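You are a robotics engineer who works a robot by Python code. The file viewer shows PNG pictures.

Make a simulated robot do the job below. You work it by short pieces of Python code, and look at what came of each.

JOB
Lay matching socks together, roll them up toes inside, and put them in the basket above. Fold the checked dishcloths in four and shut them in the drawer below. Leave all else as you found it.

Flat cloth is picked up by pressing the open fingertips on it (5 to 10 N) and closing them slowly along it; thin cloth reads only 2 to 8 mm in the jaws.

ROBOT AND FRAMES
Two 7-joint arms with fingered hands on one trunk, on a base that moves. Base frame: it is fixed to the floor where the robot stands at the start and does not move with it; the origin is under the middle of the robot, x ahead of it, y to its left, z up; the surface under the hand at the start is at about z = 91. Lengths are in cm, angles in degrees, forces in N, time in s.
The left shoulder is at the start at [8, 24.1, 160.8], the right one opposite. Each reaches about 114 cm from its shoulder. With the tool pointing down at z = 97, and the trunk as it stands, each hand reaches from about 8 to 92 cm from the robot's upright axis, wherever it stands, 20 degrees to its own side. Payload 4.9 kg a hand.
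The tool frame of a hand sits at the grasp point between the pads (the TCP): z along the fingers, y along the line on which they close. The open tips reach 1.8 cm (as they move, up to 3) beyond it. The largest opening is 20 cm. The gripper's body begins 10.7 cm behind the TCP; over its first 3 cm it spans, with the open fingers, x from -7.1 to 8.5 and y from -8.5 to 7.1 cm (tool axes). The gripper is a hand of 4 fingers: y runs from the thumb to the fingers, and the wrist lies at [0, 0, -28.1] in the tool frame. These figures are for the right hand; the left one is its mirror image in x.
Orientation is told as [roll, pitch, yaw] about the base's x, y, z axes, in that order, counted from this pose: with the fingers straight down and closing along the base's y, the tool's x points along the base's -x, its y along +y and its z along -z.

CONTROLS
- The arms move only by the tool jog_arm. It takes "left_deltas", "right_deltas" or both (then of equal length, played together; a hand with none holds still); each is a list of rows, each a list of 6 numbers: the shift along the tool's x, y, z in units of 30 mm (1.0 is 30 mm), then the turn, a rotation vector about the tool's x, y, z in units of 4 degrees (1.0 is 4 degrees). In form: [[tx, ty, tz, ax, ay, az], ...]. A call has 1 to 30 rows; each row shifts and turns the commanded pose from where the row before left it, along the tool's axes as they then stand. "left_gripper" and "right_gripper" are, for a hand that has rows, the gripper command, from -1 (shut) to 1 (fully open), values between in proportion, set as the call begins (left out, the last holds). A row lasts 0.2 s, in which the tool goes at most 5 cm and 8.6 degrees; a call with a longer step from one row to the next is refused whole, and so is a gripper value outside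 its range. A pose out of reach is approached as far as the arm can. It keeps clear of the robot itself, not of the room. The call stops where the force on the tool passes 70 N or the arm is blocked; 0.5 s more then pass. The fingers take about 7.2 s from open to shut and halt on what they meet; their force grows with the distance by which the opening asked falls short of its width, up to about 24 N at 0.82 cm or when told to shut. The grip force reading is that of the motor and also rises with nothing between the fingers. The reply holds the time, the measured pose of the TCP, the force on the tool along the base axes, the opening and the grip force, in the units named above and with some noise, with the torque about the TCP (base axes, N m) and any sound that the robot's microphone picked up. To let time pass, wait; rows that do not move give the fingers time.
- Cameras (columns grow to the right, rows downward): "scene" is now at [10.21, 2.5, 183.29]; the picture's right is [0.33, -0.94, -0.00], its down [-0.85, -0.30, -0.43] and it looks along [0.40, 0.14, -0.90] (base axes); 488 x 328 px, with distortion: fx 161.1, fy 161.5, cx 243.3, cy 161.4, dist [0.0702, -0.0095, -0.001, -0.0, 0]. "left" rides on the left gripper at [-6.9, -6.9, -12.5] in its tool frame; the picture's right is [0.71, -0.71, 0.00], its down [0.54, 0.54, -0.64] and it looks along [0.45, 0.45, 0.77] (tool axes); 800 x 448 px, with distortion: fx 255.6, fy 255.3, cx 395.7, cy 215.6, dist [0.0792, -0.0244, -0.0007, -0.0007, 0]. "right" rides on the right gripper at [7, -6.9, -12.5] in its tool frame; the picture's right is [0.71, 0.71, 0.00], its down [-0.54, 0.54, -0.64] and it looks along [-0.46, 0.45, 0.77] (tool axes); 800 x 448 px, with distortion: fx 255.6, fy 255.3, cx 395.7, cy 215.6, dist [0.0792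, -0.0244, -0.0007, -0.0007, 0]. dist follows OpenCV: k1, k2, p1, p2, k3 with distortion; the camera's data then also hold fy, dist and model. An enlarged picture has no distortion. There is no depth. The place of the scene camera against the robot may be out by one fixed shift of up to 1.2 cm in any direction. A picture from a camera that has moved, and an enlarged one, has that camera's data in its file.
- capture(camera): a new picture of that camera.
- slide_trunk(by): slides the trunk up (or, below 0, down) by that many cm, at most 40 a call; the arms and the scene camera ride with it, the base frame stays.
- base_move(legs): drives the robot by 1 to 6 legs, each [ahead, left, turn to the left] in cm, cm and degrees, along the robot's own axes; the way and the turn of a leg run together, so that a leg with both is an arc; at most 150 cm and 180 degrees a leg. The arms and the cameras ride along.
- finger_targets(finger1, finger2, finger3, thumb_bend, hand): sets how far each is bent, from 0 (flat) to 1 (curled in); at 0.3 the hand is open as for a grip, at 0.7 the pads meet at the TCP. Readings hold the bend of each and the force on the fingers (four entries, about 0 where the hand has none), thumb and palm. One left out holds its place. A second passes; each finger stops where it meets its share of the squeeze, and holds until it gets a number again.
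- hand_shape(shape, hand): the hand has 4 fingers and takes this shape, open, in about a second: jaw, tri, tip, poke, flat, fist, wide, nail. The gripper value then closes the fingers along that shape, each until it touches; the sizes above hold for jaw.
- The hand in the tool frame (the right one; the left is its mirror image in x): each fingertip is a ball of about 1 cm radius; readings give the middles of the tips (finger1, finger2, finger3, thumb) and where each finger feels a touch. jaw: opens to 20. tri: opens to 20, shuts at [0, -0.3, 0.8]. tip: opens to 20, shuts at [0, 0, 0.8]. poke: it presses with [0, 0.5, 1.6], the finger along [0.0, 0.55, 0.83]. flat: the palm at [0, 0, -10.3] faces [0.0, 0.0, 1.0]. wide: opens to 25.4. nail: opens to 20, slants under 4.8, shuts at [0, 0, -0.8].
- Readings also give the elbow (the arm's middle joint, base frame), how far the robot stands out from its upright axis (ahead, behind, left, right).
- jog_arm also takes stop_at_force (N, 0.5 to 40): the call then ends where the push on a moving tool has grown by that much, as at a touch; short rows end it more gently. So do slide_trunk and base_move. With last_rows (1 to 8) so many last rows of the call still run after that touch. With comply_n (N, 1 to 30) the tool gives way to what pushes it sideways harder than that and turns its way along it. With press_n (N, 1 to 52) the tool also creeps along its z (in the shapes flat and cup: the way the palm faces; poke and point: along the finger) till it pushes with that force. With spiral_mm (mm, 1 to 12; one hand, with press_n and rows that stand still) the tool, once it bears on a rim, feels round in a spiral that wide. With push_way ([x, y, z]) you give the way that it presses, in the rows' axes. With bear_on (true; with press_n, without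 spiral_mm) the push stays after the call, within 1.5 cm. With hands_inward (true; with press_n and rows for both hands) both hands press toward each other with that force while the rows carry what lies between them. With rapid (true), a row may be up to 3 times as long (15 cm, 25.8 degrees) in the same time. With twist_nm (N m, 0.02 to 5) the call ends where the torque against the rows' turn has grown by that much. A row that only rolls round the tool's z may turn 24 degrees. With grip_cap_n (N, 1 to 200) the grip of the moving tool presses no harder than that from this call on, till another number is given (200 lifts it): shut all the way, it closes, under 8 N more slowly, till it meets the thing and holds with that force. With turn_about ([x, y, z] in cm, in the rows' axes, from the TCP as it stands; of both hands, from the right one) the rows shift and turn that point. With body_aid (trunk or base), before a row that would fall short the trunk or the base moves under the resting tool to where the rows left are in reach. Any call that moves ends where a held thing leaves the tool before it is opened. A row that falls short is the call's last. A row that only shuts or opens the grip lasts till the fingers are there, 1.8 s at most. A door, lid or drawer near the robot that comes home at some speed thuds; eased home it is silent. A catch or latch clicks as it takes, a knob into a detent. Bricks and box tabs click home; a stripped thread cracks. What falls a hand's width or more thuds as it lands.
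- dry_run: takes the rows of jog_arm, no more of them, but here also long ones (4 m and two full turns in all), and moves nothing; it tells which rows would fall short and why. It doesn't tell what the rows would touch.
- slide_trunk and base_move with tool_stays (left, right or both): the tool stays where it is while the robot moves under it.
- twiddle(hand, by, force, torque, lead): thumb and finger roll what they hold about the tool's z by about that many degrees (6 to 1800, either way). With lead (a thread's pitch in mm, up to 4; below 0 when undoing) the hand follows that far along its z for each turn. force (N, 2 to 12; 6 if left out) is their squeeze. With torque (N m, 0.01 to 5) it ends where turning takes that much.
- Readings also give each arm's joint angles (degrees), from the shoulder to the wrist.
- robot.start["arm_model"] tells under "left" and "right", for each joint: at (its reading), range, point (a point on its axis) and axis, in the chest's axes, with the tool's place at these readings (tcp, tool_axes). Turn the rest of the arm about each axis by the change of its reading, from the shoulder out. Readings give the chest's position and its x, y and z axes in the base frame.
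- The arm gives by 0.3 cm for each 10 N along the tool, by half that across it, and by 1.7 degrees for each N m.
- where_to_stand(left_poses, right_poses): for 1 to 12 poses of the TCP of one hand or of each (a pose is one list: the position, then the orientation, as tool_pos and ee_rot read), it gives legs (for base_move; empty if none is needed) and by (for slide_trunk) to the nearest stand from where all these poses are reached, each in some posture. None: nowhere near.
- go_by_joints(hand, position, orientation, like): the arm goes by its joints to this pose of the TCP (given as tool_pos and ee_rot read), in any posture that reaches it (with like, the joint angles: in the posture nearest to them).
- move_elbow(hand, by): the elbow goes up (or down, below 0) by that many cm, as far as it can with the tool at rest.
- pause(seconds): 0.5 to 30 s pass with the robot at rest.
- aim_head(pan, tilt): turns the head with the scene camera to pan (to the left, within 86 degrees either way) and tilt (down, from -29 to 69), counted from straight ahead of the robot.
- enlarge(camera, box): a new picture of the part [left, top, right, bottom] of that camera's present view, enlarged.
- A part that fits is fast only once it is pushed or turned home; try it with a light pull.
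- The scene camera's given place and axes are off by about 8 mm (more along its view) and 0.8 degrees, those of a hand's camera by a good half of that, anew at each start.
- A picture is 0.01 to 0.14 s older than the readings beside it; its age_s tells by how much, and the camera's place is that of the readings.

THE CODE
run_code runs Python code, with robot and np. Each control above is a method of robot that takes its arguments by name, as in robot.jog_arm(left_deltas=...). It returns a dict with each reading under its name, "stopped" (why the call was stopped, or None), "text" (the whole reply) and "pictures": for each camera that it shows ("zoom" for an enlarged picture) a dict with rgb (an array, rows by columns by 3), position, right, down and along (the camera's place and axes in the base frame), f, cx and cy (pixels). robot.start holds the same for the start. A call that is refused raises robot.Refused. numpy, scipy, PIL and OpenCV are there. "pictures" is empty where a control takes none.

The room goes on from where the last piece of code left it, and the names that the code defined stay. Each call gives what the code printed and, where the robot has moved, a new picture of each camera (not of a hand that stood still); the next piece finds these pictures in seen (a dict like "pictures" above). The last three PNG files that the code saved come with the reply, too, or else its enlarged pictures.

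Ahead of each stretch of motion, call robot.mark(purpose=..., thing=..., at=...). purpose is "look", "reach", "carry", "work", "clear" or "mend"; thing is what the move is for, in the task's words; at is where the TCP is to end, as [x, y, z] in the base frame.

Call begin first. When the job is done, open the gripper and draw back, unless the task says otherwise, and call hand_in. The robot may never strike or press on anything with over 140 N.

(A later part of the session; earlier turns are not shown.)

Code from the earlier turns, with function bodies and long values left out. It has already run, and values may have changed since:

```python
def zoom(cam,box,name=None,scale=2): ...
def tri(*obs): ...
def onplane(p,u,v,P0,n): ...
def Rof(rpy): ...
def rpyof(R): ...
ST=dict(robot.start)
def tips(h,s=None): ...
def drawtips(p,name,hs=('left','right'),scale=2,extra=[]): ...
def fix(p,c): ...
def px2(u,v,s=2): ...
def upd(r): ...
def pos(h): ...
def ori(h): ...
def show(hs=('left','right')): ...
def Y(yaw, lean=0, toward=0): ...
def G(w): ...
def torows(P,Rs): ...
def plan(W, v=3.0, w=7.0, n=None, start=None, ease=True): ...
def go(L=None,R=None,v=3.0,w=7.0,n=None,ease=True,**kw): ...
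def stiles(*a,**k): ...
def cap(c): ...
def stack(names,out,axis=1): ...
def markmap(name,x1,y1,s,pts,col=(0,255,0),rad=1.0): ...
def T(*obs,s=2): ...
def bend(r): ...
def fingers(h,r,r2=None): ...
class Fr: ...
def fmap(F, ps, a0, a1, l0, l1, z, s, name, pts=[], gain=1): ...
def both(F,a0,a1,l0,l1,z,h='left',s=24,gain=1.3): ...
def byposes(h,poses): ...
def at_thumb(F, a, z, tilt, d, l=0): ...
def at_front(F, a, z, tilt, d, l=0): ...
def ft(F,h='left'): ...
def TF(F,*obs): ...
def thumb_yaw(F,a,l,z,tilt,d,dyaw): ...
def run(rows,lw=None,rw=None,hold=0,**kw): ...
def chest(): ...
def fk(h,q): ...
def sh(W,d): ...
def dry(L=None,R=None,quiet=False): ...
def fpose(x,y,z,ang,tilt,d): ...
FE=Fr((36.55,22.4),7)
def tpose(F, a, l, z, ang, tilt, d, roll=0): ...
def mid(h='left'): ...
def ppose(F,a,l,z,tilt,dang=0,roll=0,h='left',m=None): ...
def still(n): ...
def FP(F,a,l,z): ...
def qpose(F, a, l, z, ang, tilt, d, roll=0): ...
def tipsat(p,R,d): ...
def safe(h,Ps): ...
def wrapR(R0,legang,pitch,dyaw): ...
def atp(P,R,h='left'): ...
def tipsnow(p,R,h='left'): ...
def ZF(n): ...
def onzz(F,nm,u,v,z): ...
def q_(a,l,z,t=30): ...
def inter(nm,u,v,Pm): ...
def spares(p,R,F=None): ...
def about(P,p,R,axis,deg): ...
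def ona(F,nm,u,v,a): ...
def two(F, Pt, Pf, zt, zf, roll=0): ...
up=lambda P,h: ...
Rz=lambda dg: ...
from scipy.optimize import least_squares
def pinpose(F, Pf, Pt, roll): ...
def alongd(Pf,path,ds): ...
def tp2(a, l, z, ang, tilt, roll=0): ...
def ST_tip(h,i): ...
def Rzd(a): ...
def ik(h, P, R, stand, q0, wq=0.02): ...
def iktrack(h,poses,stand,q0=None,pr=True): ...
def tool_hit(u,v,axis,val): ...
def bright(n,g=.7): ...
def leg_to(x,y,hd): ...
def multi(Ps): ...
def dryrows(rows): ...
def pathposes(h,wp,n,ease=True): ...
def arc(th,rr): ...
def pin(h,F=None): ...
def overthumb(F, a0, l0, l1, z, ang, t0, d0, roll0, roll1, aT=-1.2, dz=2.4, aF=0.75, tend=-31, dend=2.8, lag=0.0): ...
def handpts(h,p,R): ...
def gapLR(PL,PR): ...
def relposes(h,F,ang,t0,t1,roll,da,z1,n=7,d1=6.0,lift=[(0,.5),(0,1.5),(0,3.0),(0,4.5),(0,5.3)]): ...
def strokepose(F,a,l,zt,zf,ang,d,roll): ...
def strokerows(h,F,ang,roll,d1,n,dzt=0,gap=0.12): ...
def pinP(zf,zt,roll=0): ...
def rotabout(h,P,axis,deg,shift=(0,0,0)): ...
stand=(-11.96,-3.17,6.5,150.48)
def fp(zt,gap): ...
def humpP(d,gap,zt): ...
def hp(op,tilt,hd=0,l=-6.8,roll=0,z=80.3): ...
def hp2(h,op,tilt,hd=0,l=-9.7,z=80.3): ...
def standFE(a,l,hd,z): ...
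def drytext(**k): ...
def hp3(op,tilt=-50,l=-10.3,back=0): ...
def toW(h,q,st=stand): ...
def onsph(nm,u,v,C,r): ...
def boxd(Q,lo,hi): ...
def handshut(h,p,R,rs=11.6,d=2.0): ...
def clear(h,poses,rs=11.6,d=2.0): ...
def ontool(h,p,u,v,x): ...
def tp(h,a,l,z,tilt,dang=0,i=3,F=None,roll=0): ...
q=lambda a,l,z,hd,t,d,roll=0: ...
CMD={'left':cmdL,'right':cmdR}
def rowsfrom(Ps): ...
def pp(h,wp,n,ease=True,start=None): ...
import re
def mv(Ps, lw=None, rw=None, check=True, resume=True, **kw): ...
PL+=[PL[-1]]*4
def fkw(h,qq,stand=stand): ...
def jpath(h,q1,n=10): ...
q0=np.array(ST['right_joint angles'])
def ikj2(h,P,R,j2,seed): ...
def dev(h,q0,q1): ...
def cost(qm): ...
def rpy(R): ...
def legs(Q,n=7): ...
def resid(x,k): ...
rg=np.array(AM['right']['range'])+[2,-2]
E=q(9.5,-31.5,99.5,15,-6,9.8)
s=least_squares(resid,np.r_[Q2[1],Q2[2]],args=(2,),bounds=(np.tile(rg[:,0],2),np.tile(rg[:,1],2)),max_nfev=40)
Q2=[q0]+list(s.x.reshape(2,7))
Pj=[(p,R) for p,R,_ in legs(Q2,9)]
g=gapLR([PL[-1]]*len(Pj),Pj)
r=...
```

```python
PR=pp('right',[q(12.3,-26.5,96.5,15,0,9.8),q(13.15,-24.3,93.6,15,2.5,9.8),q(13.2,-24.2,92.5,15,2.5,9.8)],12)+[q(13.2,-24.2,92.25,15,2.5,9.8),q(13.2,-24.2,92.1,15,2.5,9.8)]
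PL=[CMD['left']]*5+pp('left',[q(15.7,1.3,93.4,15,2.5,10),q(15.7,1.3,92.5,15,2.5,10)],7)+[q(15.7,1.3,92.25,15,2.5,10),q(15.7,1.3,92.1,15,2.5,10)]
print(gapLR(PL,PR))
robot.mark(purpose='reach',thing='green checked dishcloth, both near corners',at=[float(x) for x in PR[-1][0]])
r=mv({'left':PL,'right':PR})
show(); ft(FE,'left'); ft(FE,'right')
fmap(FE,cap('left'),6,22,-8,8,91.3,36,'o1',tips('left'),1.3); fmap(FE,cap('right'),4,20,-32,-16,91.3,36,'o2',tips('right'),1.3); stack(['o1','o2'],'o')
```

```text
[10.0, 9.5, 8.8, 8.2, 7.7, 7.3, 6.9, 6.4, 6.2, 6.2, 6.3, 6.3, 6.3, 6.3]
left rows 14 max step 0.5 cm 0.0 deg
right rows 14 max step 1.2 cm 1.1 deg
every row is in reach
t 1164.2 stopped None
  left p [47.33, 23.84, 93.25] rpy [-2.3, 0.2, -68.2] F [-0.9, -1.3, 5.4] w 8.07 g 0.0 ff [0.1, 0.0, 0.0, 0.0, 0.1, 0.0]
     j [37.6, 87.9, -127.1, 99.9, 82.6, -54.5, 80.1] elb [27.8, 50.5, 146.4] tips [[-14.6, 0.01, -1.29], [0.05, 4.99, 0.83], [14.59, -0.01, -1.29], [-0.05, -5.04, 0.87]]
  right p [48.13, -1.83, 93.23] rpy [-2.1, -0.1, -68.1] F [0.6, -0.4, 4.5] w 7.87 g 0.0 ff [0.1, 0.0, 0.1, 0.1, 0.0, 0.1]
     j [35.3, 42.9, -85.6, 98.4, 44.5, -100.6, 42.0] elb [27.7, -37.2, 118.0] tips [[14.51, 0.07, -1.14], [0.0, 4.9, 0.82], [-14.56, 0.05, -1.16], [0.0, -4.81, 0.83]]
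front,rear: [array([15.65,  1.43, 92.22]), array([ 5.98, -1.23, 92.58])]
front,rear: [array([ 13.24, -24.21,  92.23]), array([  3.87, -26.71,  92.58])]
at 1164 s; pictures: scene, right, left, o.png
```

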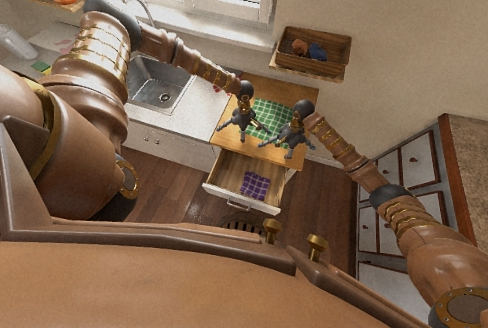

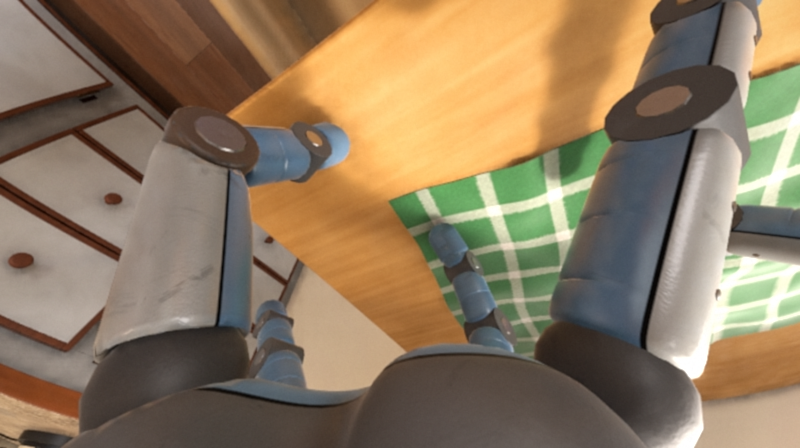

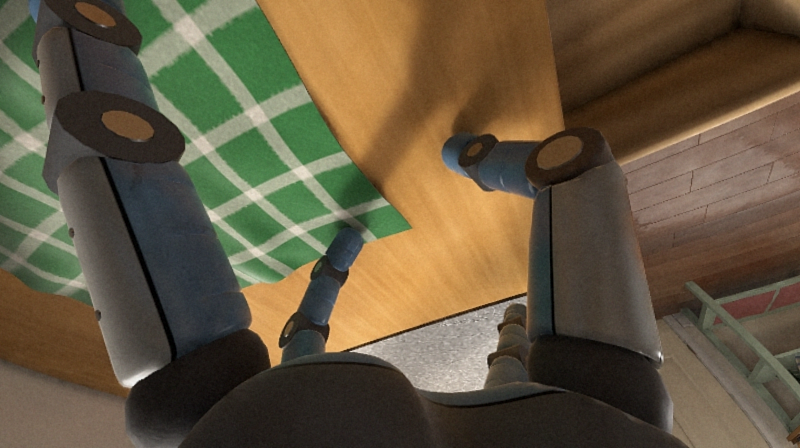

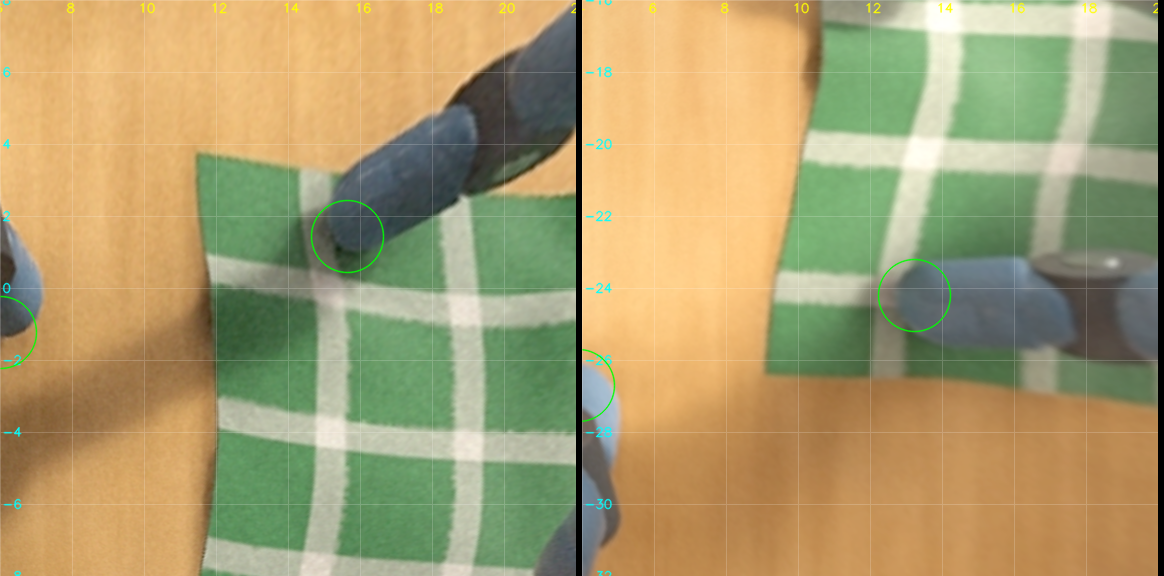

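```python
PL=pp('left',[q(7.9,0.1,92.1,15,2.0,10)],8); PR=pp('right',[q(7.7,-25.55,92.1,15,2.0,9.8)],8)
OL=overthumb(FE,7.9,0.1,-0.6,92.1,22,2.0,10,0,-7,aT=-1.35,aF=0.6,dend=2.3)
OR=overthumb(FE,7.7,-25.55,-26.3,92.1,22,2.0,9.8,0,-7,aT=-1.35,aF=0.6,dend=2.3)
print(len(OL),len(OR),gapLR(PL+OL,PR+OR))
rows=rowsfrom({'left':PL+OL,'right':PR+OR}); dryrows(rows)
iktrack('right',(PR+OR)[::3],stand); iktrack('left',(PL+OL)[::3],stand)
```

```text
7.47 -5.5 9.44 thumb [-1.61 -2.38 91.19] [array([  6.5, -15.3,  93.8]), array([-1. , 12.9, 93.6])]
6.92 -13.0 8.89 thumb [-1.44 -2.27 90.1 ] [array([  6.1, -15.3,  93.4]), array([-1.5, 12.9, 92.9])]
6.36 -16.7 8.33 thumb [-1.33 -2.17 89.7 ] [array([  5.7, -15.3,  93.3]), array([-1.9, 12.9, 92.5])]
5.79 -18.0 7.78 thumb [-1.33 -2.1  89.7 ] [array([  5.4, -15.3,  93.4]), array([-2.2, 12.9, 92.4])]
5.23 -19.4 7.22 thumb [-1.32 -2.02 89.7 ] [array([  5. , -15.3,  93.5]), array([-2.5, 12.9, 92.2])]
4.65 -21.1 6.66 thumb [-1.32 -1.95 89.7 ] [array([  4.7, -15.3,  93.7]), array([-2.9, 12.9, 92.1])]
4.08 -23.1 6.11 thumb [-1.31 -1.87 89.7 ] [array([  4.3, -15.2,  93.8]), array([-3.2, 12.9, 91.9])]
3.49 -25.6 5.55 thumb [-1.3  -1.79 89.71] [array([  3.9, -15.2,  93.9]), array([-3.6, 12.9, 91.7])]
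2.88 -28.7 5.0 thumb [-1.3  -1.71 89.71] [array([  3.5, -15.2,  94. ]), array([-4. , 12.9, 91.5])]
2.26 -32.7 4.44 thumb [-1.29 -1.63 89.71] [array([  3.1, -15.2,  94. ]), array([-4.4, 12.9, 91.3])]
1.6 -38.2 3.88 thumb [-1.28 -1.54 89.71] [array([  2.6, -15.2,  94.1]), array([-4.9, 12.8, 91. ])]
1.0 -43 3.33 thumb [-1.28 -1.44 89.85] [array([  2.2, -15.2,  94.2]), array([-5.3, 12.8, 90.8])]
0.61 -43 2.77 thumb [-1.29 -1.35 90.22] [array([  2. , -15.2,  94.5]), array([-5.5, 12.8, 90.9])]
0.6 -43 2.3 thumb [-0.98 -1.22 90.54] [array([  2.1, -15.1,  94.6]), array([-5.4, 12.9, 91.1])]
0.6 -42 2.3 thumb [-1.   -1.22 90.57] [array([  2.1, -15.1,  94.7]), array([-5.4, 12.9, 91.1])]
0.6 -38 2.3 thumb [-1.11 -1.24 90.69] [array([  2.2, -15.1,  94.8]), array([-5.3, 12.9, 91.3])]
0.6 -34 2.3 thumb [-1.2  -1.24 90.82] [array([  2.3, -15. ,  95. ]), array([-5.2, 13. , 91.4])]
0.6 -31 2.3 thumb [-1.27 -1.25 90.92] [array([  2.3, -15. ,  95.1]), array([-5.2, 13. , 91.5])]
0.6 -31 2.3 thumb [-1.27 -1.25 90.92] [array([  2.3, -15. ,  95.1]), array([-5.2, 13. , 91.5])]
7.27 -5.5 9.24 thumb [ -1.61 -27.98  91.21] [array([  6.4, -40.9,  93.9]), array([ -1.1, -12.7,  93.6])]
6.72 -13.0 8.69 thumb [ -1.45 -27.88  90.15] [array([  5.9, -41. ,  93.4]), array([ -1.6, -12.8,  92.9])]
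6.16 -17.2 8.13 thumb [ -1.33 -27.79  89.7 ] [array([  5.6, -41. ,  93.3]), array([ -2. , -12.8,  92.5])]
5.59 -18.5 7.58 thumb [ -1.33 -27.72  89.7 ] [array([  5.2, -40.9,  93.4]), array([ -2.3, -12.8,  92.4])]
5.02 -20.0 7.02 thumb [ -1.32 -27.65  89.7 ] [array([  4.9, -40.9,  93.5]), array([ -2.6, -12.8,  92.2])]
4.45 -21.8 6.46 thumb [ -1.32 -27.58  89.7 ] [array([  4.6, -40.9,  93.7]), array([ -3. , -12.8,  92. ])]
3.86 -24.0 5.91 thumb [ -1.31 -27.51  89.71] [array([  4.2, -40.9,  93.8]), array([ -3.3, -12.8,  91.9])]
3.27 -26.6 5.35 thumb [ -1.3  -27.43  89.71] [array([  3.8, -40.9,  93.9]), array([ -3.7, -12.8,  91.7])]
2.66 -30.0 4.8 thumb [ -1.3  -27.36  89.71] [array([  3.4, -40.9,  94. ]), array([ -4.1, -12.8,  91.5])]
2.03 -34.5 4.24 thumb [ -1.29 -27.28  89.71] [array([  2.9, -40.9,  94.1]), array([ -4.6, -12.8,  91.2])]
1.35 -40.7 3.68 thumb [ -1.28 -27.2   89.71] [array([  2.4, -40.9,  94.1]), array([ -5.1, -12.9,  90.9])]
0.86 -43 3.13 thumb [ -1.29 -27.11  89.98] [array([  2.1, -40.9,  94.3]), array([ -5.4, -12.9,  90.9])]
0.6 -43 2.57 thumb [ -1.16 -26.99  90.36] [array([  2. , -40.8,  94.5]), array([ -5.5, -12.8,  91. ])]
0.6 -43 2.3 thumb [ -0.98 -26.92  90.54] [array([  2.1, -40.8,  94.6]), array([ -5.4, -12.8,  91.1])]
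0.6 -42 2.3 thumb [ -1.   -26.92  90.57] [array([  2.1, -40.8,  94.7]), array([ -5.4, -12.8,  91.1])]
0.6 -38 2.3 thumb [ -1.11 -26.94  90.69] [array([  2.2, -40.8,  94.8]), array([ -5.3, -12.8,  91.3])]
0.6 -34 2.3 thumb [ -1.2  -26.94  90.82] [array([  2.3, -40.7,  95. ]), array([ -5.2, -12.7,  91.4])]
0.6 -31 2.3 thumb [ -1.27 -26.95  90.92] [array([  2.3, -40.7,  95.1]), array([ -5.2, -12.7,  91.5])]
0.6 -31 2.3 thumb [ -1.27 -26.95  90.92] [array([  2.3, -40.7,  95.1]), array([ -5.2, -12.7,  91.5])]
19 19 [6.2, 5.9, 5.6, 5.2, 4.9, 4.5, 4.3, 4.1, 4.1, 4.1, 4.1, 4.2, 4.2, 4.3, 4.3, 4.4, 4.5, 4.5, 4.5, 4.2, 4.2, 4.3, 4.4, 4.6, 4.7, 4.7, 4.7]
left rows 27 max step 1.2 cm 7.5 deg
right rows 27 max step 0.9 cm 7.5 deg
every row is in reach
[ 35.  54. -96.  98.  55. -91.  50.] 0.0 [ 33. -40. 124.]
[  36.   59. -103.  102.   59.  -87.   55.] 0.0 [ 34. -42. 127.]
[  38.   62. -108.  106.   60.  -84.   59.] 0.0 [ 34. -43. 128.]
[  45.   58. -115.  116.   39.  -80.   66.] 0.01 [ 31. -46. 126.]
[  49.   55. -119.  120.   26.  -81.   68.] 0.01 [ 28. -47. 123.]
[  53.   52. -124.  123.   15.  -82.   69.] 0.01 [ 25. -48. 121.]
[  57.   51. -136.  125.   -8.  -79.   76.] 0.02 [ 22. -50. 120.]
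[  58.   50. -137.  125.  -12.  -80.   77.] 0.02 [ 22. -50. 120.]
[  56.   49. -130.  126.    1.  -84.   70.] 0.01 [ 22. -49. 119.]
[  44.   78. -118.  100.   75.  -66.   77.] 0.0 [ 24.  53. 140.]
[  49.   72. -115.  105.   68.  -73.   79.] 0.0 [ 21.  54. 135.]
[  52.   69. -115.  111.   63.  -77.   82.] 0.0 [ 18.  55. 133.]
[  58.   63. -120.  120.   38.  -80.   90.] 0.01 [ 14.  55. 128.]
[  63.   59. -123.  123.   26.  -81.   91.] 0.01 [ 10.  55. 125.]
[  68.   56. -128.  126.   15.  -81.   92.] 0.01 [  6.  55. 123.]
[  71.   54. -139.  128.   -6.  -82.  100.] 0.02 [  4.  55. 122.]
[  71.   54. -142.  128.  -14.  -83.  104.] 0.02 [  4.  55. 122.]
[  71.   56. -136.  129.    0.  -80.   99.] 0.01 [  4.  55. 123.]
at 1164 s; pictures: scene
```

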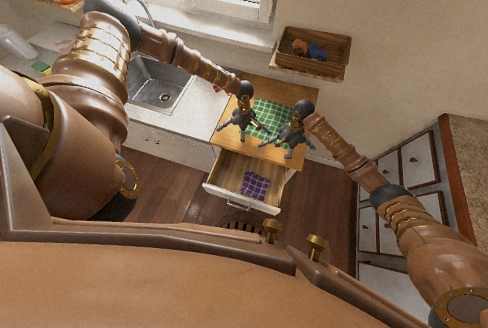

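```python
robot.mark(purpose='work',thing='draw the green dishcloth to the table edge and pinch its near corners',at=[float(x) for x in OR[-1][0]])
r=mv({'left':PL,'right':PR},check=False)
ft(FE,'left'); ft(FE,'right')
fmap(FE,cap('left'),-2,14,-9,7,91.3,36,'o1',tips('left'),1.3); fmap(FE,cap('right'),-2,14,-33,-17,91.3,36,'o2',tips('right'),1.3); stack(['o1','o2'],'p')
if not r['bad']:
    r=mv({'left':OL,'right':OR},lw=0,rw=0,grip_cap_n=20,check=False,resume=False)
show(); ft(FE,'left'); ft(FE,'right')
zoom('left',[290,80,560,290],'b',1); zoom('right',[290,80,560,290],'c',1)
```

```text
left rows 8 max step 1.2 cm 0.1 deg
right rows 8 max step 0.9 cm 0.1 deg
front,rear: [array([ 7.99,  0.14, 92.27]), array([-1.68, -2.52, 92.51])]
front,rear: [array([  7.79, -25.61,  92.26]), array([ -1.65, -28.09,  92.53])]
left rows 19 max step 0.7 cm 7.5 deg
right rows 19 max step 0.7 cm 7.5 deg
t 1170.5 stopped None
  left p [35.86, 21.35, 92.16] rpy [31.0, -6.9, -68.2] F [-1.0, -2.4, -0.2] w 0.8 g 0.0 ff [0.0, 0.0, 0.0, 0.0, 0.0, 0.0]
     j [45.9, 77.2, -141.8, 129.6, 10.9, -75.4, 130.6] elb [21.6, 54.2, 137.4] tips [[-14.6, 0.01, -1.29], [-0.03, 1.75, 0.72], [14.59, -0.01, -1.29], [0.03, -1.01, 0.77]]
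  right p [38.93, -4.16, 92.51] rpy [31.3, -7.1, -68.1] F [2.1, -1.7, 7.3] w 0.0 g 0.1 ff [0.0, 3.2, 0.0, 0.0, 0.0, 0.0]
     j [66.1, 39.9, -128.3, 126.1, 0.4, -86.0, 55.7] elb [15.1, -47.4, 114.6] tips [[14.19, -0.08, -0.99], [-0.06, 0.57, 0.83], [-14.26, 0.02, -1.03], [0.01, -1.25, 0.77]]
front,rear: [array([ 0.99, -0.48, 92.45]), array([-1.24, -1.19, 90.98])]
front,rear: [array([  0.04, -26.52,  92.11]), array([ -1.48, -26.97,  91.21])]
at 1171 s; pictures: scene, right, left, p.png, b.png, c.png
```

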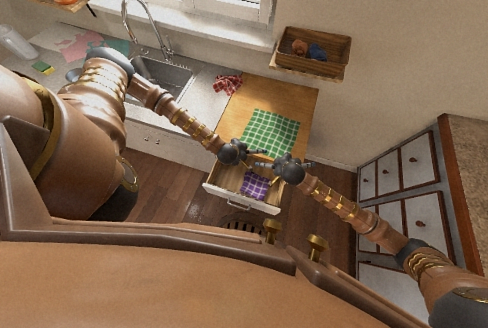

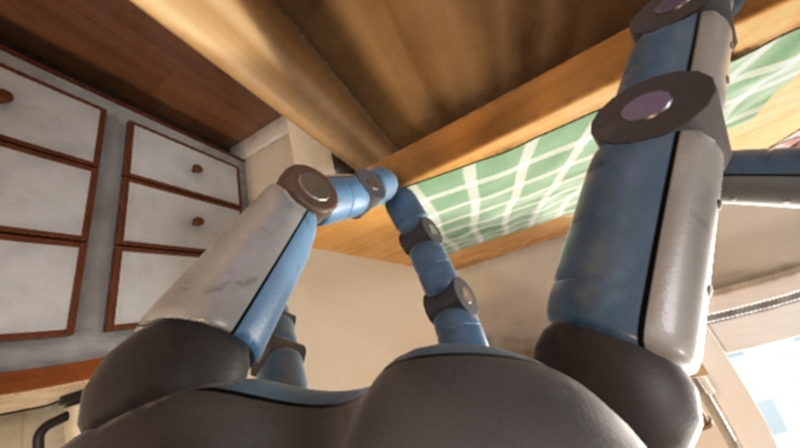

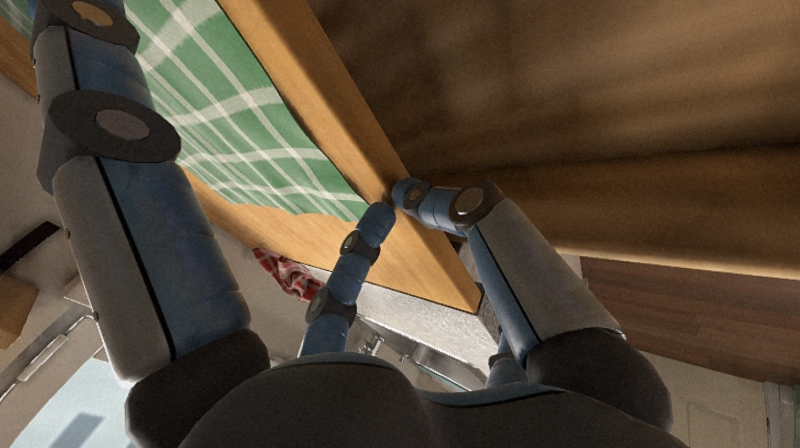

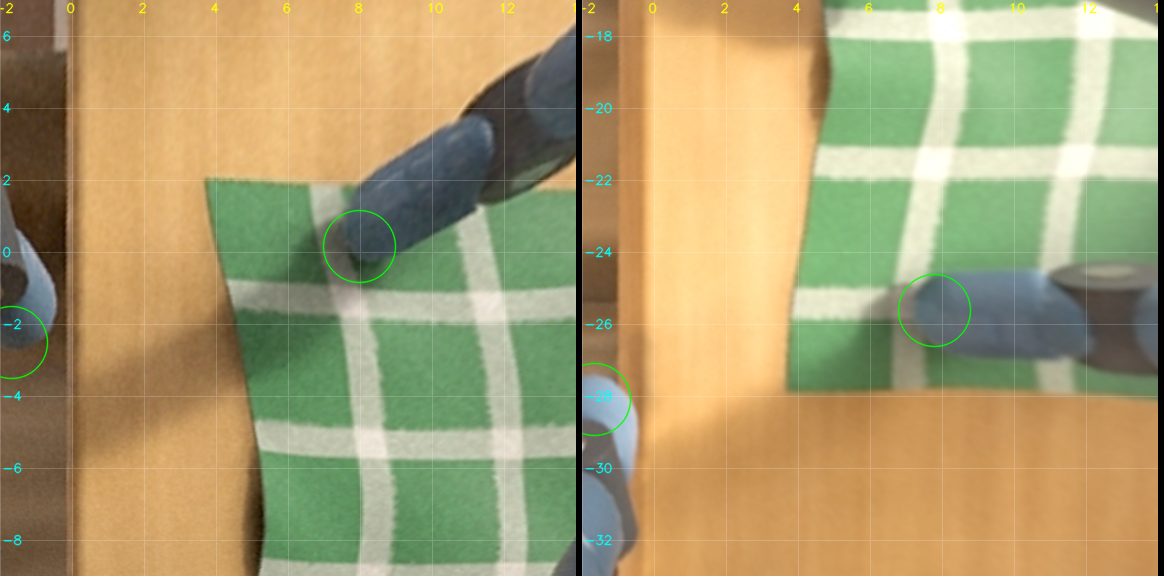

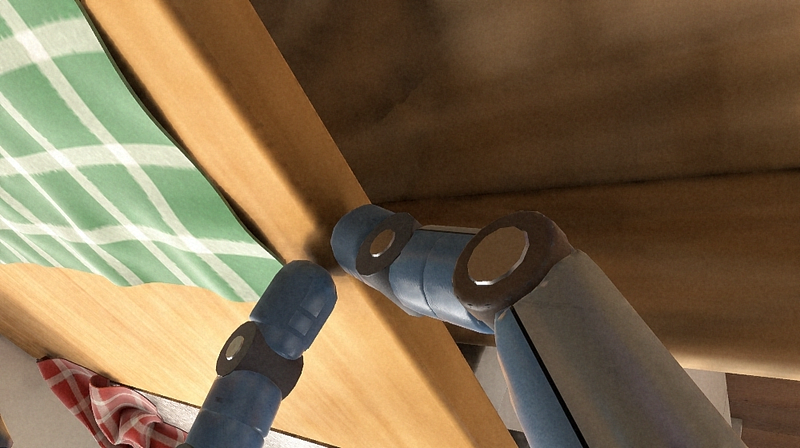

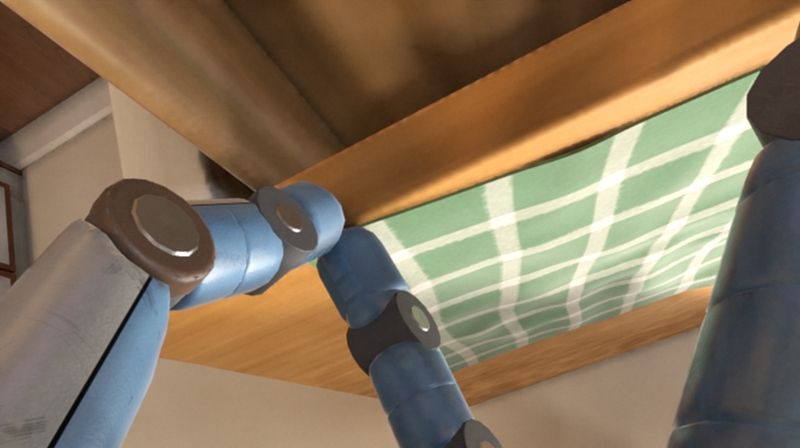

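```python
import linecache
ks=sorted([k for k in linecache.cache if str(k).startswith('code')],key=lambda s:int(re.sub(r'\D','',s)))
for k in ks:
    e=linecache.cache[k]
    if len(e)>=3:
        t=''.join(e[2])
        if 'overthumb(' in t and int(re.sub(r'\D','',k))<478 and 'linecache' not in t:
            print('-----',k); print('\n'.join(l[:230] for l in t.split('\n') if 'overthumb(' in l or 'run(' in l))
both(FE,-4,36,-34,8,91.3,'left',14,1.3)
```

```text
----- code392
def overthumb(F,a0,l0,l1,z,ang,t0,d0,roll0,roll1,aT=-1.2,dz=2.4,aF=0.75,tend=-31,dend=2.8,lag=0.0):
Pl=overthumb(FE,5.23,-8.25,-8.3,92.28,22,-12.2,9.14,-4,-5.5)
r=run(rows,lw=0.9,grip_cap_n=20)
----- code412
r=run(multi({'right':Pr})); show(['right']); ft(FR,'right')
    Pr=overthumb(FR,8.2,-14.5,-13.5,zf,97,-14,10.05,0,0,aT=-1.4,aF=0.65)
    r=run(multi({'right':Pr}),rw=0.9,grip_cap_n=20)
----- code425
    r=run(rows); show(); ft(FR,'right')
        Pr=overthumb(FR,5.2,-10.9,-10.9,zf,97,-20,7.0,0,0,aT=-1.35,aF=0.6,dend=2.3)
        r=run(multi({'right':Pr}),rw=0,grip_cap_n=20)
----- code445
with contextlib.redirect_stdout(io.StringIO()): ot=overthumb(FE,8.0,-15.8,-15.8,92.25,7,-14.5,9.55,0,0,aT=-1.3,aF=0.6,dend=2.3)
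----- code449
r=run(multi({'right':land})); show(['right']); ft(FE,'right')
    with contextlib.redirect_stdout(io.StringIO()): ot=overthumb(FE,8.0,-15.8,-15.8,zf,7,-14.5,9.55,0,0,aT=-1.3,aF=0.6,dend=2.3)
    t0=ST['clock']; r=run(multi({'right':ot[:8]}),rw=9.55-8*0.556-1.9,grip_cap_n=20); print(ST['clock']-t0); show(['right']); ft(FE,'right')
at 1171 s; pictures: o.png
```

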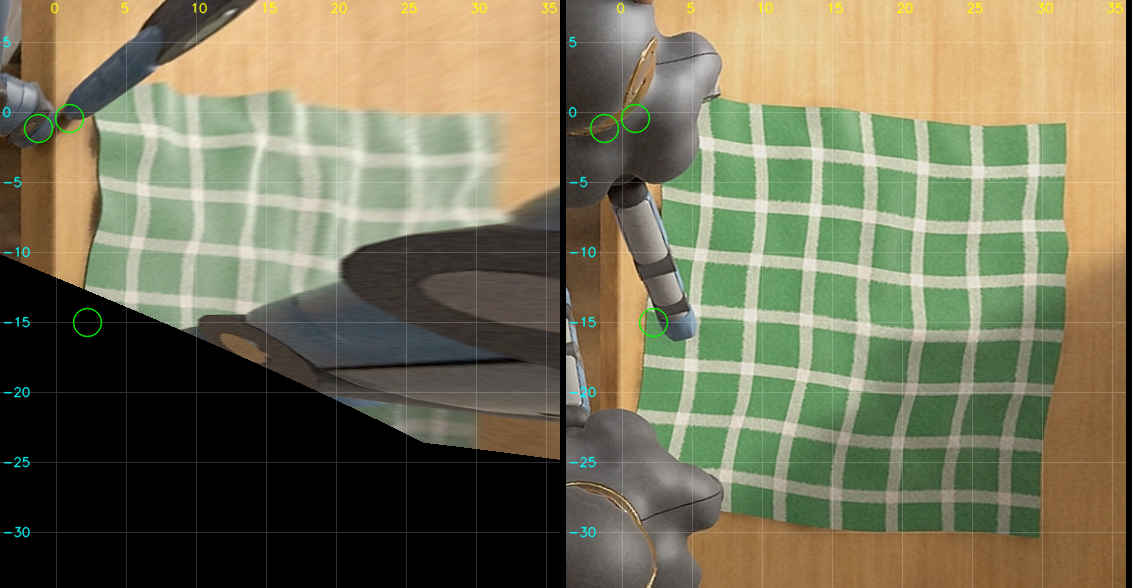

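```python
r=robot.capture(camera='left'); upd(r); show(); print([k for k in r.keys()])
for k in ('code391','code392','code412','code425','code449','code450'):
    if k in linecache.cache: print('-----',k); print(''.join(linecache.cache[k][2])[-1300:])
```

```text
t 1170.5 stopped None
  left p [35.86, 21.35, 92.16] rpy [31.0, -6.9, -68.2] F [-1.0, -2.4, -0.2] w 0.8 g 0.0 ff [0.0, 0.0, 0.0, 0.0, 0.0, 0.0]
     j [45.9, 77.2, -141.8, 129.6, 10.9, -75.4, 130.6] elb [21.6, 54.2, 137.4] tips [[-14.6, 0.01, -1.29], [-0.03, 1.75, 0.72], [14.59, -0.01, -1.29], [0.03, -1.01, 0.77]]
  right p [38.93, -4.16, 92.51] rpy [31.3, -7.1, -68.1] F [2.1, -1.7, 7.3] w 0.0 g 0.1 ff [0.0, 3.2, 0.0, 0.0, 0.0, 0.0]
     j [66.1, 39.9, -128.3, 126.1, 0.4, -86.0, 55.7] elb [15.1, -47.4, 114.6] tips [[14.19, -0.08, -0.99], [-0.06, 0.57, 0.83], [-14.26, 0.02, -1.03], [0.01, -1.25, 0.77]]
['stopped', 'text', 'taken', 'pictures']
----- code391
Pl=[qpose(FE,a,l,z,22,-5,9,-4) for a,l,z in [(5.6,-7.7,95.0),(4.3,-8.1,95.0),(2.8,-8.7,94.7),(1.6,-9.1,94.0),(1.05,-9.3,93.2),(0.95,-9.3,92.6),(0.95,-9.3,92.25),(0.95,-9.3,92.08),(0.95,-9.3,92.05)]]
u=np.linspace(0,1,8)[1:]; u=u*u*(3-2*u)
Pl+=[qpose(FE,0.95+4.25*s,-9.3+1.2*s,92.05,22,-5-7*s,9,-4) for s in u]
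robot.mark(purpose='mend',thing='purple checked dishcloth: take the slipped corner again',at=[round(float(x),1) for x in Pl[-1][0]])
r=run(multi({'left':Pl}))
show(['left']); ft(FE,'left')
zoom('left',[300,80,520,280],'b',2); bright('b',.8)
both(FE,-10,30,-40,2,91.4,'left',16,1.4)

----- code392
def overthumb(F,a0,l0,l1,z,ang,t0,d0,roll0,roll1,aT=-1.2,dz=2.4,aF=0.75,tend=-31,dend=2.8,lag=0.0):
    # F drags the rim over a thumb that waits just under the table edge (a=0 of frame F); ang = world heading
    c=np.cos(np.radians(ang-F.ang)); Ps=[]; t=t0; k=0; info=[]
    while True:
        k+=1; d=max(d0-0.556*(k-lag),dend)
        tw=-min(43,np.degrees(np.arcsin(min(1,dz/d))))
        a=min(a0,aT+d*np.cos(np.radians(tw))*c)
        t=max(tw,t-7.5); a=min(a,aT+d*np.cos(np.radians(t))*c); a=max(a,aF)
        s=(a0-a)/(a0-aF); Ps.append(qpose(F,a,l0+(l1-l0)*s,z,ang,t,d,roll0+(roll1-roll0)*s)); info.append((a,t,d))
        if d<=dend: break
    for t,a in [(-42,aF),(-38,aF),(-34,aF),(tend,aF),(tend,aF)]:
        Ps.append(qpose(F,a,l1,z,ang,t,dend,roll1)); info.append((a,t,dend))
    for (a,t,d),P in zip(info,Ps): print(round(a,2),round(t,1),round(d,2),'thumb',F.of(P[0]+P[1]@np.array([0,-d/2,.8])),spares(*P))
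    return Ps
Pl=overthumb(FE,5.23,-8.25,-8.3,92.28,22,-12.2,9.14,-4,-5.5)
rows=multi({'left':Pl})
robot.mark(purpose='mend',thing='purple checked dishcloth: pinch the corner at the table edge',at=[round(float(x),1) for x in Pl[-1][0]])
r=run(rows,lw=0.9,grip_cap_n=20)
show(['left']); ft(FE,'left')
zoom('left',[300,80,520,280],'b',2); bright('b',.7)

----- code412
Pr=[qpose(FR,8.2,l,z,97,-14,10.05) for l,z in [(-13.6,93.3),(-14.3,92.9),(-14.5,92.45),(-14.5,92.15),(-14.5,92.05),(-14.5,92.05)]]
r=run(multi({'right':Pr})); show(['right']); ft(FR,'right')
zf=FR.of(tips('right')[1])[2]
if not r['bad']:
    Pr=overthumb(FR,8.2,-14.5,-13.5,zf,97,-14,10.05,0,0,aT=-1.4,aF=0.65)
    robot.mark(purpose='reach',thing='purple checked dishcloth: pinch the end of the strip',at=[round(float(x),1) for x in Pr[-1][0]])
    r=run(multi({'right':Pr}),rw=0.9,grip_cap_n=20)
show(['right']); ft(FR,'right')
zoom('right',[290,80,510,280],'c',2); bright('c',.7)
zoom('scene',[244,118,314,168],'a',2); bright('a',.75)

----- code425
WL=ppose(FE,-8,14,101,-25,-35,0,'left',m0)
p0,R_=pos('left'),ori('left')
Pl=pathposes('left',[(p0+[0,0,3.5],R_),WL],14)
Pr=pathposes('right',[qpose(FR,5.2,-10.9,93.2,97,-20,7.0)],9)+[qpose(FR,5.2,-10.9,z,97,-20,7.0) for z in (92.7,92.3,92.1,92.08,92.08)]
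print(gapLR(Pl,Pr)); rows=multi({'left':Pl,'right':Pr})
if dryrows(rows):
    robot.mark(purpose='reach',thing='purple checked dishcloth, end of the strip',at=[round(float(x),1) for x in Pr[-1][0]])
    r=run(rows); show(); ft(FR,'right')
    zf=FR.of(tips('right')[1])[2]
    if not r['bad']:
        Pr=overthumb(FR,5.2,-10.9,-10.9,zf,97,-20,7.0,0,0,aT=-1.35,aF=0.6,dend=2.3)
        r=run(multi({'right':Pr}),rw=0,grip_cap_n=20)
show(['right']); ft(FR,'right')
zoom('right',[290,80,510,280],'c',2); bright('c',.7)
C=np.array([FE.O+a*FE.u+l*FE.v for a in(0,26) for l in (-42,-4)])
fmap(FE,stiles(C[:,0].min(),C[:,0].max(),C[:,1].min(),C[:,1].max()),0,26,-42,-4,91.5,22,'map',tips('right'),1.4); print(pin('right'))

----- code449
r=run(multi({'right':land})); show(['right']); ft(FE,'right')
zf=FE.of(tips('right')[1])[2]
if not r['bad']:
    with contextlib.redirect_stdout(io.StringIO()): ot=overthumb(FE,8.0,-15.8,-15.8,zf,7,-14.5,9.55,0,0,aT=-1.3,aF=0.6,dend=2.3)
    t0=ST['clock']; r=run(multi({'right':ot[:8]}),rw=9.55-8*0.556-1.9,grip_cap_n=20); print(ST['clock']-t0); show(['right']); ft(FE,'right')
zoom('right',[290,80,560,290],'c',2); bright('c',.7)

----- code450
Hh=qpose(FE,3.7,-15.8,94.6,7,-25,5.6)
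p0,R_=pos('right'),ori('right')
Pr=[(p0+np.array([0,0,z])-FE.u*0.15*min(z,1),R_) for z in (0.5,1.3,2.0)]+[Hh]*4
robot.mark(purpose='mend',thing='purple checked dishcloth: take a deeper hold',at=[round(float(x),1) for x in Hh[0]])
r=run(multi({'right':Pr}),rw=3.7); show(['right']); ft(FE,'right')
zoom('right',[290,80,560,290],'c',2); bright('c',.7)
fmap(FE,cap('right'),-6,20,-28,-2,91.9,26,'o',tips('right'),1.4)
at 1171 s; pictures: none, as the robot has not moved
```

```python
def tw(d,dz=2.4): return -min(43,np.degrees(np.arcsin(min(1,dz/d))))
def otp(a,l,z,d,roll=-5,hd=15,t=None,F=None):
    F=F or FE
    return qpose(F,a,l,z,F.ang+hd,tw(d) if t is None else t,d,roll)
def aof(d,aT=-1.55,hd=15): return aT+d*np.cos(np.radians(tw(d)))*np.cos(np.radians(hd))
print([(d,round(aof(d),2),round(tw(d),1)) for d in (7.9,6.8,5.7,4.6,3.5)])
HL=otp(aof(7.9),-0.7,93.3,7.9,-4); HR=otp(aof(5.7),-26.4,93.3,5.7,-4)
def up(h,z,da=0): return (CMD[h][0]+[0,0,z]+FE.u*da,CMD[h][1])
PL=[up('left',.5,-.1),up('left',1.0,-.1)]+pp('left',[HL],9,start=up('left',1.0,-.1))
PR=[up('right',.5,-.1),up('right',1.0,-.1)]+pp('right',[HR],7,start=up('right',1.0,-.1))+[HR]*2
robot.mark(purpose='mend',thing='green checked dishcloth: take the near corners again',at=[float(x) for x in HR[0]])
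t0=ST['clock']
r=mv({'left':PL,'right':PR},lw=5.9,rw=3.8)
print(ST['clock']-t0); show(); ft(FE,'left'); ft(FE,'right')
def edgemaps(a0=-3,a1=11,lL=-1,lR=-26,name='o'):
    fmap(FE,cap('left'),a0,a1,lL-7,lL+7,91.3,40,'o1',tips('left'),1.3); fmap(FE,cap('right'),a0,a1,lR-7,lR+7,91.3,40,'o2',tips('right'),1.3); stack(['o1','o2'],name)
edgemaps()
```

```text
[(7.9, np.float64(5.72), np.float64(-17.7)), (6.8, np.float64(4.6), np.float64(-20.7)), (5.7, np.float64(3.44), np.float64(-24.9)), (4.6, np.float64(2.24), np.float64(-31.4)), (3.5, np.float64(0.92), -43)]
left rows 11 max step 0.5 cm 1.9 deg
right rows 11 max step 0.5 cm 1.2 deg
every row is in reach
2.7999999999999545
t 1173.3 stopped None
  left p [38.56, 20.83, 92.9] rpy [17.8, -4.0, -68.1] F [-1.3, -2.0, 0.5] w 5.93 g 0.0 ff [0.0, 0.0, 0.0, 0.1, 0.0, 0.0]
     j [42.3, 84.2, -134.7, 124.4, 35.2, -62.7, 120.6] elb [24.7, 53.2, 143.2] tips [[-14.6, 0.01, -1.29], [0.02, 3.92, 0.81], [14.59, -0.01, -1.29], [0.0, -3.88, 0.73]]
  right p [40.41, -4.55, 92.87] rpy [24.7, -4.2, -67.9] F [1.0, -0.1, 1.2] w 3.86 g 0.0 ff [0.1, 0.0, 0.0, 0.0, 0.1, 0.0]
     j [64.7, 38.9, -120.2, 124.4, 11.3, -88.1, 50.7] elb [15.8, -46.6, 114.4] tips [[14.08, 0.02, -0.94], [0.06, 2.88, 0.77], [-14.35, -0.01, -1.04], [0.01, -2.91, 0.84]]
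front,rear: [array([ 5.64, -0.73, 93.32]), array([-1.52, -2.82, 91.02])]
front,rear: [array([  3.36, -26.36,  93.37]), array([ -1.63, -27.95,  90.9 ])]
at 1173 s; pictures: scene, right, left, o.png
```

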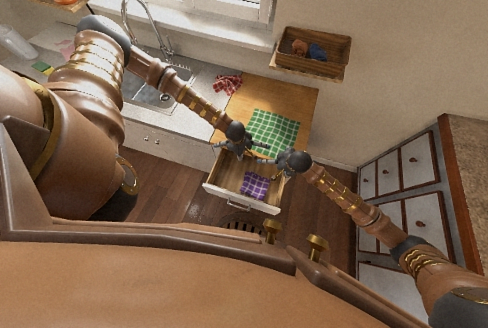

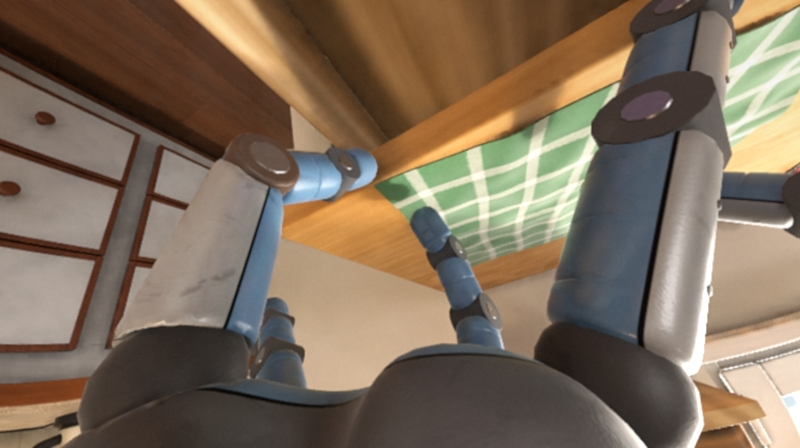

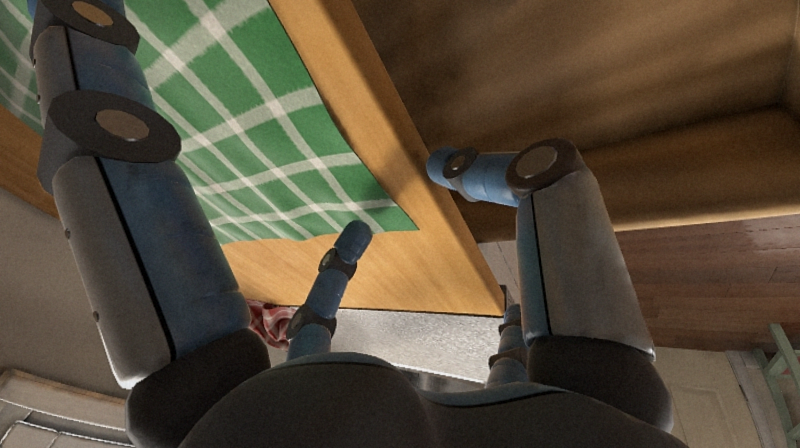

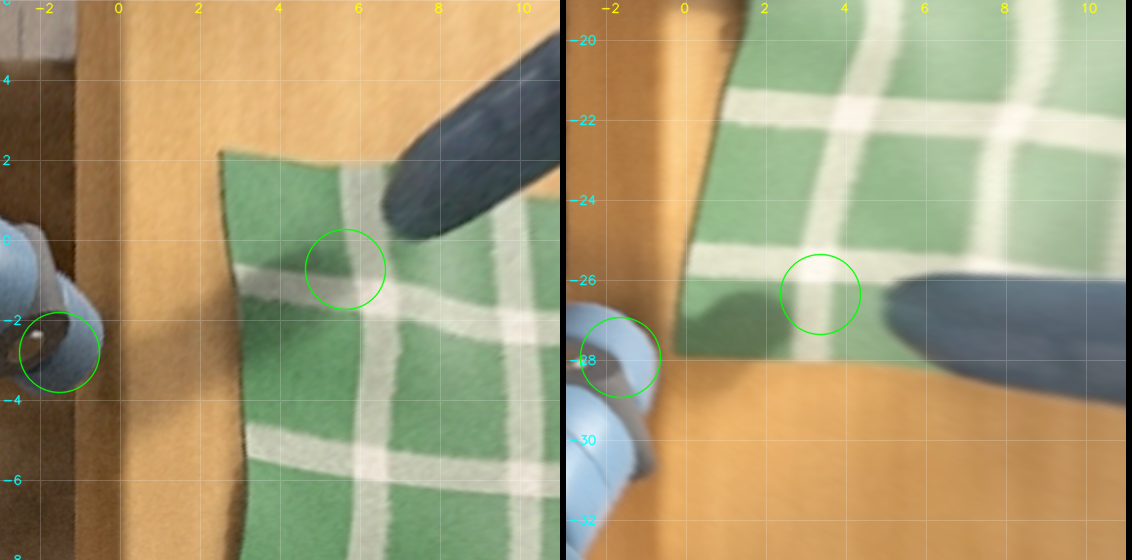

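```python
dL,dR=7.8,5.8
PL=[otp(5.85,-0.45,93.0,dL,-4),otp(6.0,-0.2,92.6,dL,-4),otp(6.0,-0.1,92.25,dL,-4),otp(6.0,-0.1,92.05,dL,-4),otp(6.0,-0.1,91.95,dL,-4)]
PR=[otp(3.4,-26.1,93.0,dR,-4),otp(3.4,-25.8,92.6,dR,-4),otp(3.4,-25.7,92.25,dR,-4),otp(3.4,-25.7,92.05,dR,-4),otp(3.4,-25.7,91.95,dR,-4)]
r=mv({'left':PL,'right':PR},check=False,resume=False)
show(); ft(FE,'left'); ft(FE,'right'); edgemaps(name='p')
if not r['bad']:
    d1=6.7; a1=aof(d1,-1.4)
    PL=[otp(6.0+(a1-6.0)*s,-0.1-0.15*s,91.95,dL+(d1-dL)*s,-4) for s in (.4,.85,1)]
    t0=ST['clock']; r=mv({'left':PL},lw=d1-1.9,check=False,resume=False); print(ST['clock']-t0)
    show(['left']); ft(FE,'left'); edgemaps()
```

```text
left rows 5 max step 0.5 cm 0.2 deg
right rows 5 max step 0.5 cm 0.5 deg
t 1174.6 stopped None
  left p [38.8, 21.47, 91.78] rpy [18.3, -4.1, -68.1] F [-0.3, -1.7, 7.3] w 6.04 g 0.0 ff [0.1, 0.0, 0.0, 0.1, 0.1, 0.0]
     j [42.9, 83.2, -135.5, 123.0, 33.8, -62.0, 120.1] elb [24.3, 53.4, 142.4] tips [[-14.6, 0.01, -1.29], [-0.02, 3.93, 0.76], [14.59, -0.01, -1.29], [0.0, -3.88, 0.73]]
  right p [40.23, -3.86, 91.72] rpy [24.6, -4.2, -67.9] F [0.7, -1.5, 8.5] w 3.91 g 0.1 ff [0.1, 0.0, 0.0, 0.1, 0.0, 0.0]
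     j [64.0, 38.0, -120.6, 122.7, 10.4, -87.2, 51.0] elb [15.7, -46.0, 114.1] tips [[14.08, 0.02, -0.94], [0.06, 2.88, 0.77], [-14.36, 0.0, -1.07], [0.01, -2.91, 0.84]]
front,rear: [array([ 5.95, -0.16, 92.29]), array([-1.18, -2.22, 89.87])]
front,rear: [array([  3.26, -25.65,  92.21]), array([ -1.73, -27.24,  89.75])]
left rows 3 max step 0.4 cm 1.4 deg
1.0
t 1175.6 stopped None
  left p [38.0, 21.41, 91.7] rpy [21.4, -4.1, -67.9] F [1.5, -1.2, 4.4] w 5.11 g 4.6 ff [0.1, 0.0, 0.0, 0.0, 0.0, 0.0]
     j [43.1, 81.7, -136.8, 124.7, 28.4, -65.7, 123.5] elb [24.0, 53.4, 141.2] tips [[-14.36, -0.08, -1.1], [-0.09, 3.45, 0.67], [14.59, -0.01, -1.29], [-0.02, -3.31, 0.76]]
front,rear: [array([ 4.67, -0.3 , 92.34]), array([-1.35, -2.04, 89.79])]
at 1176 s; pictures: scene, right, left, p.png, o.png
```

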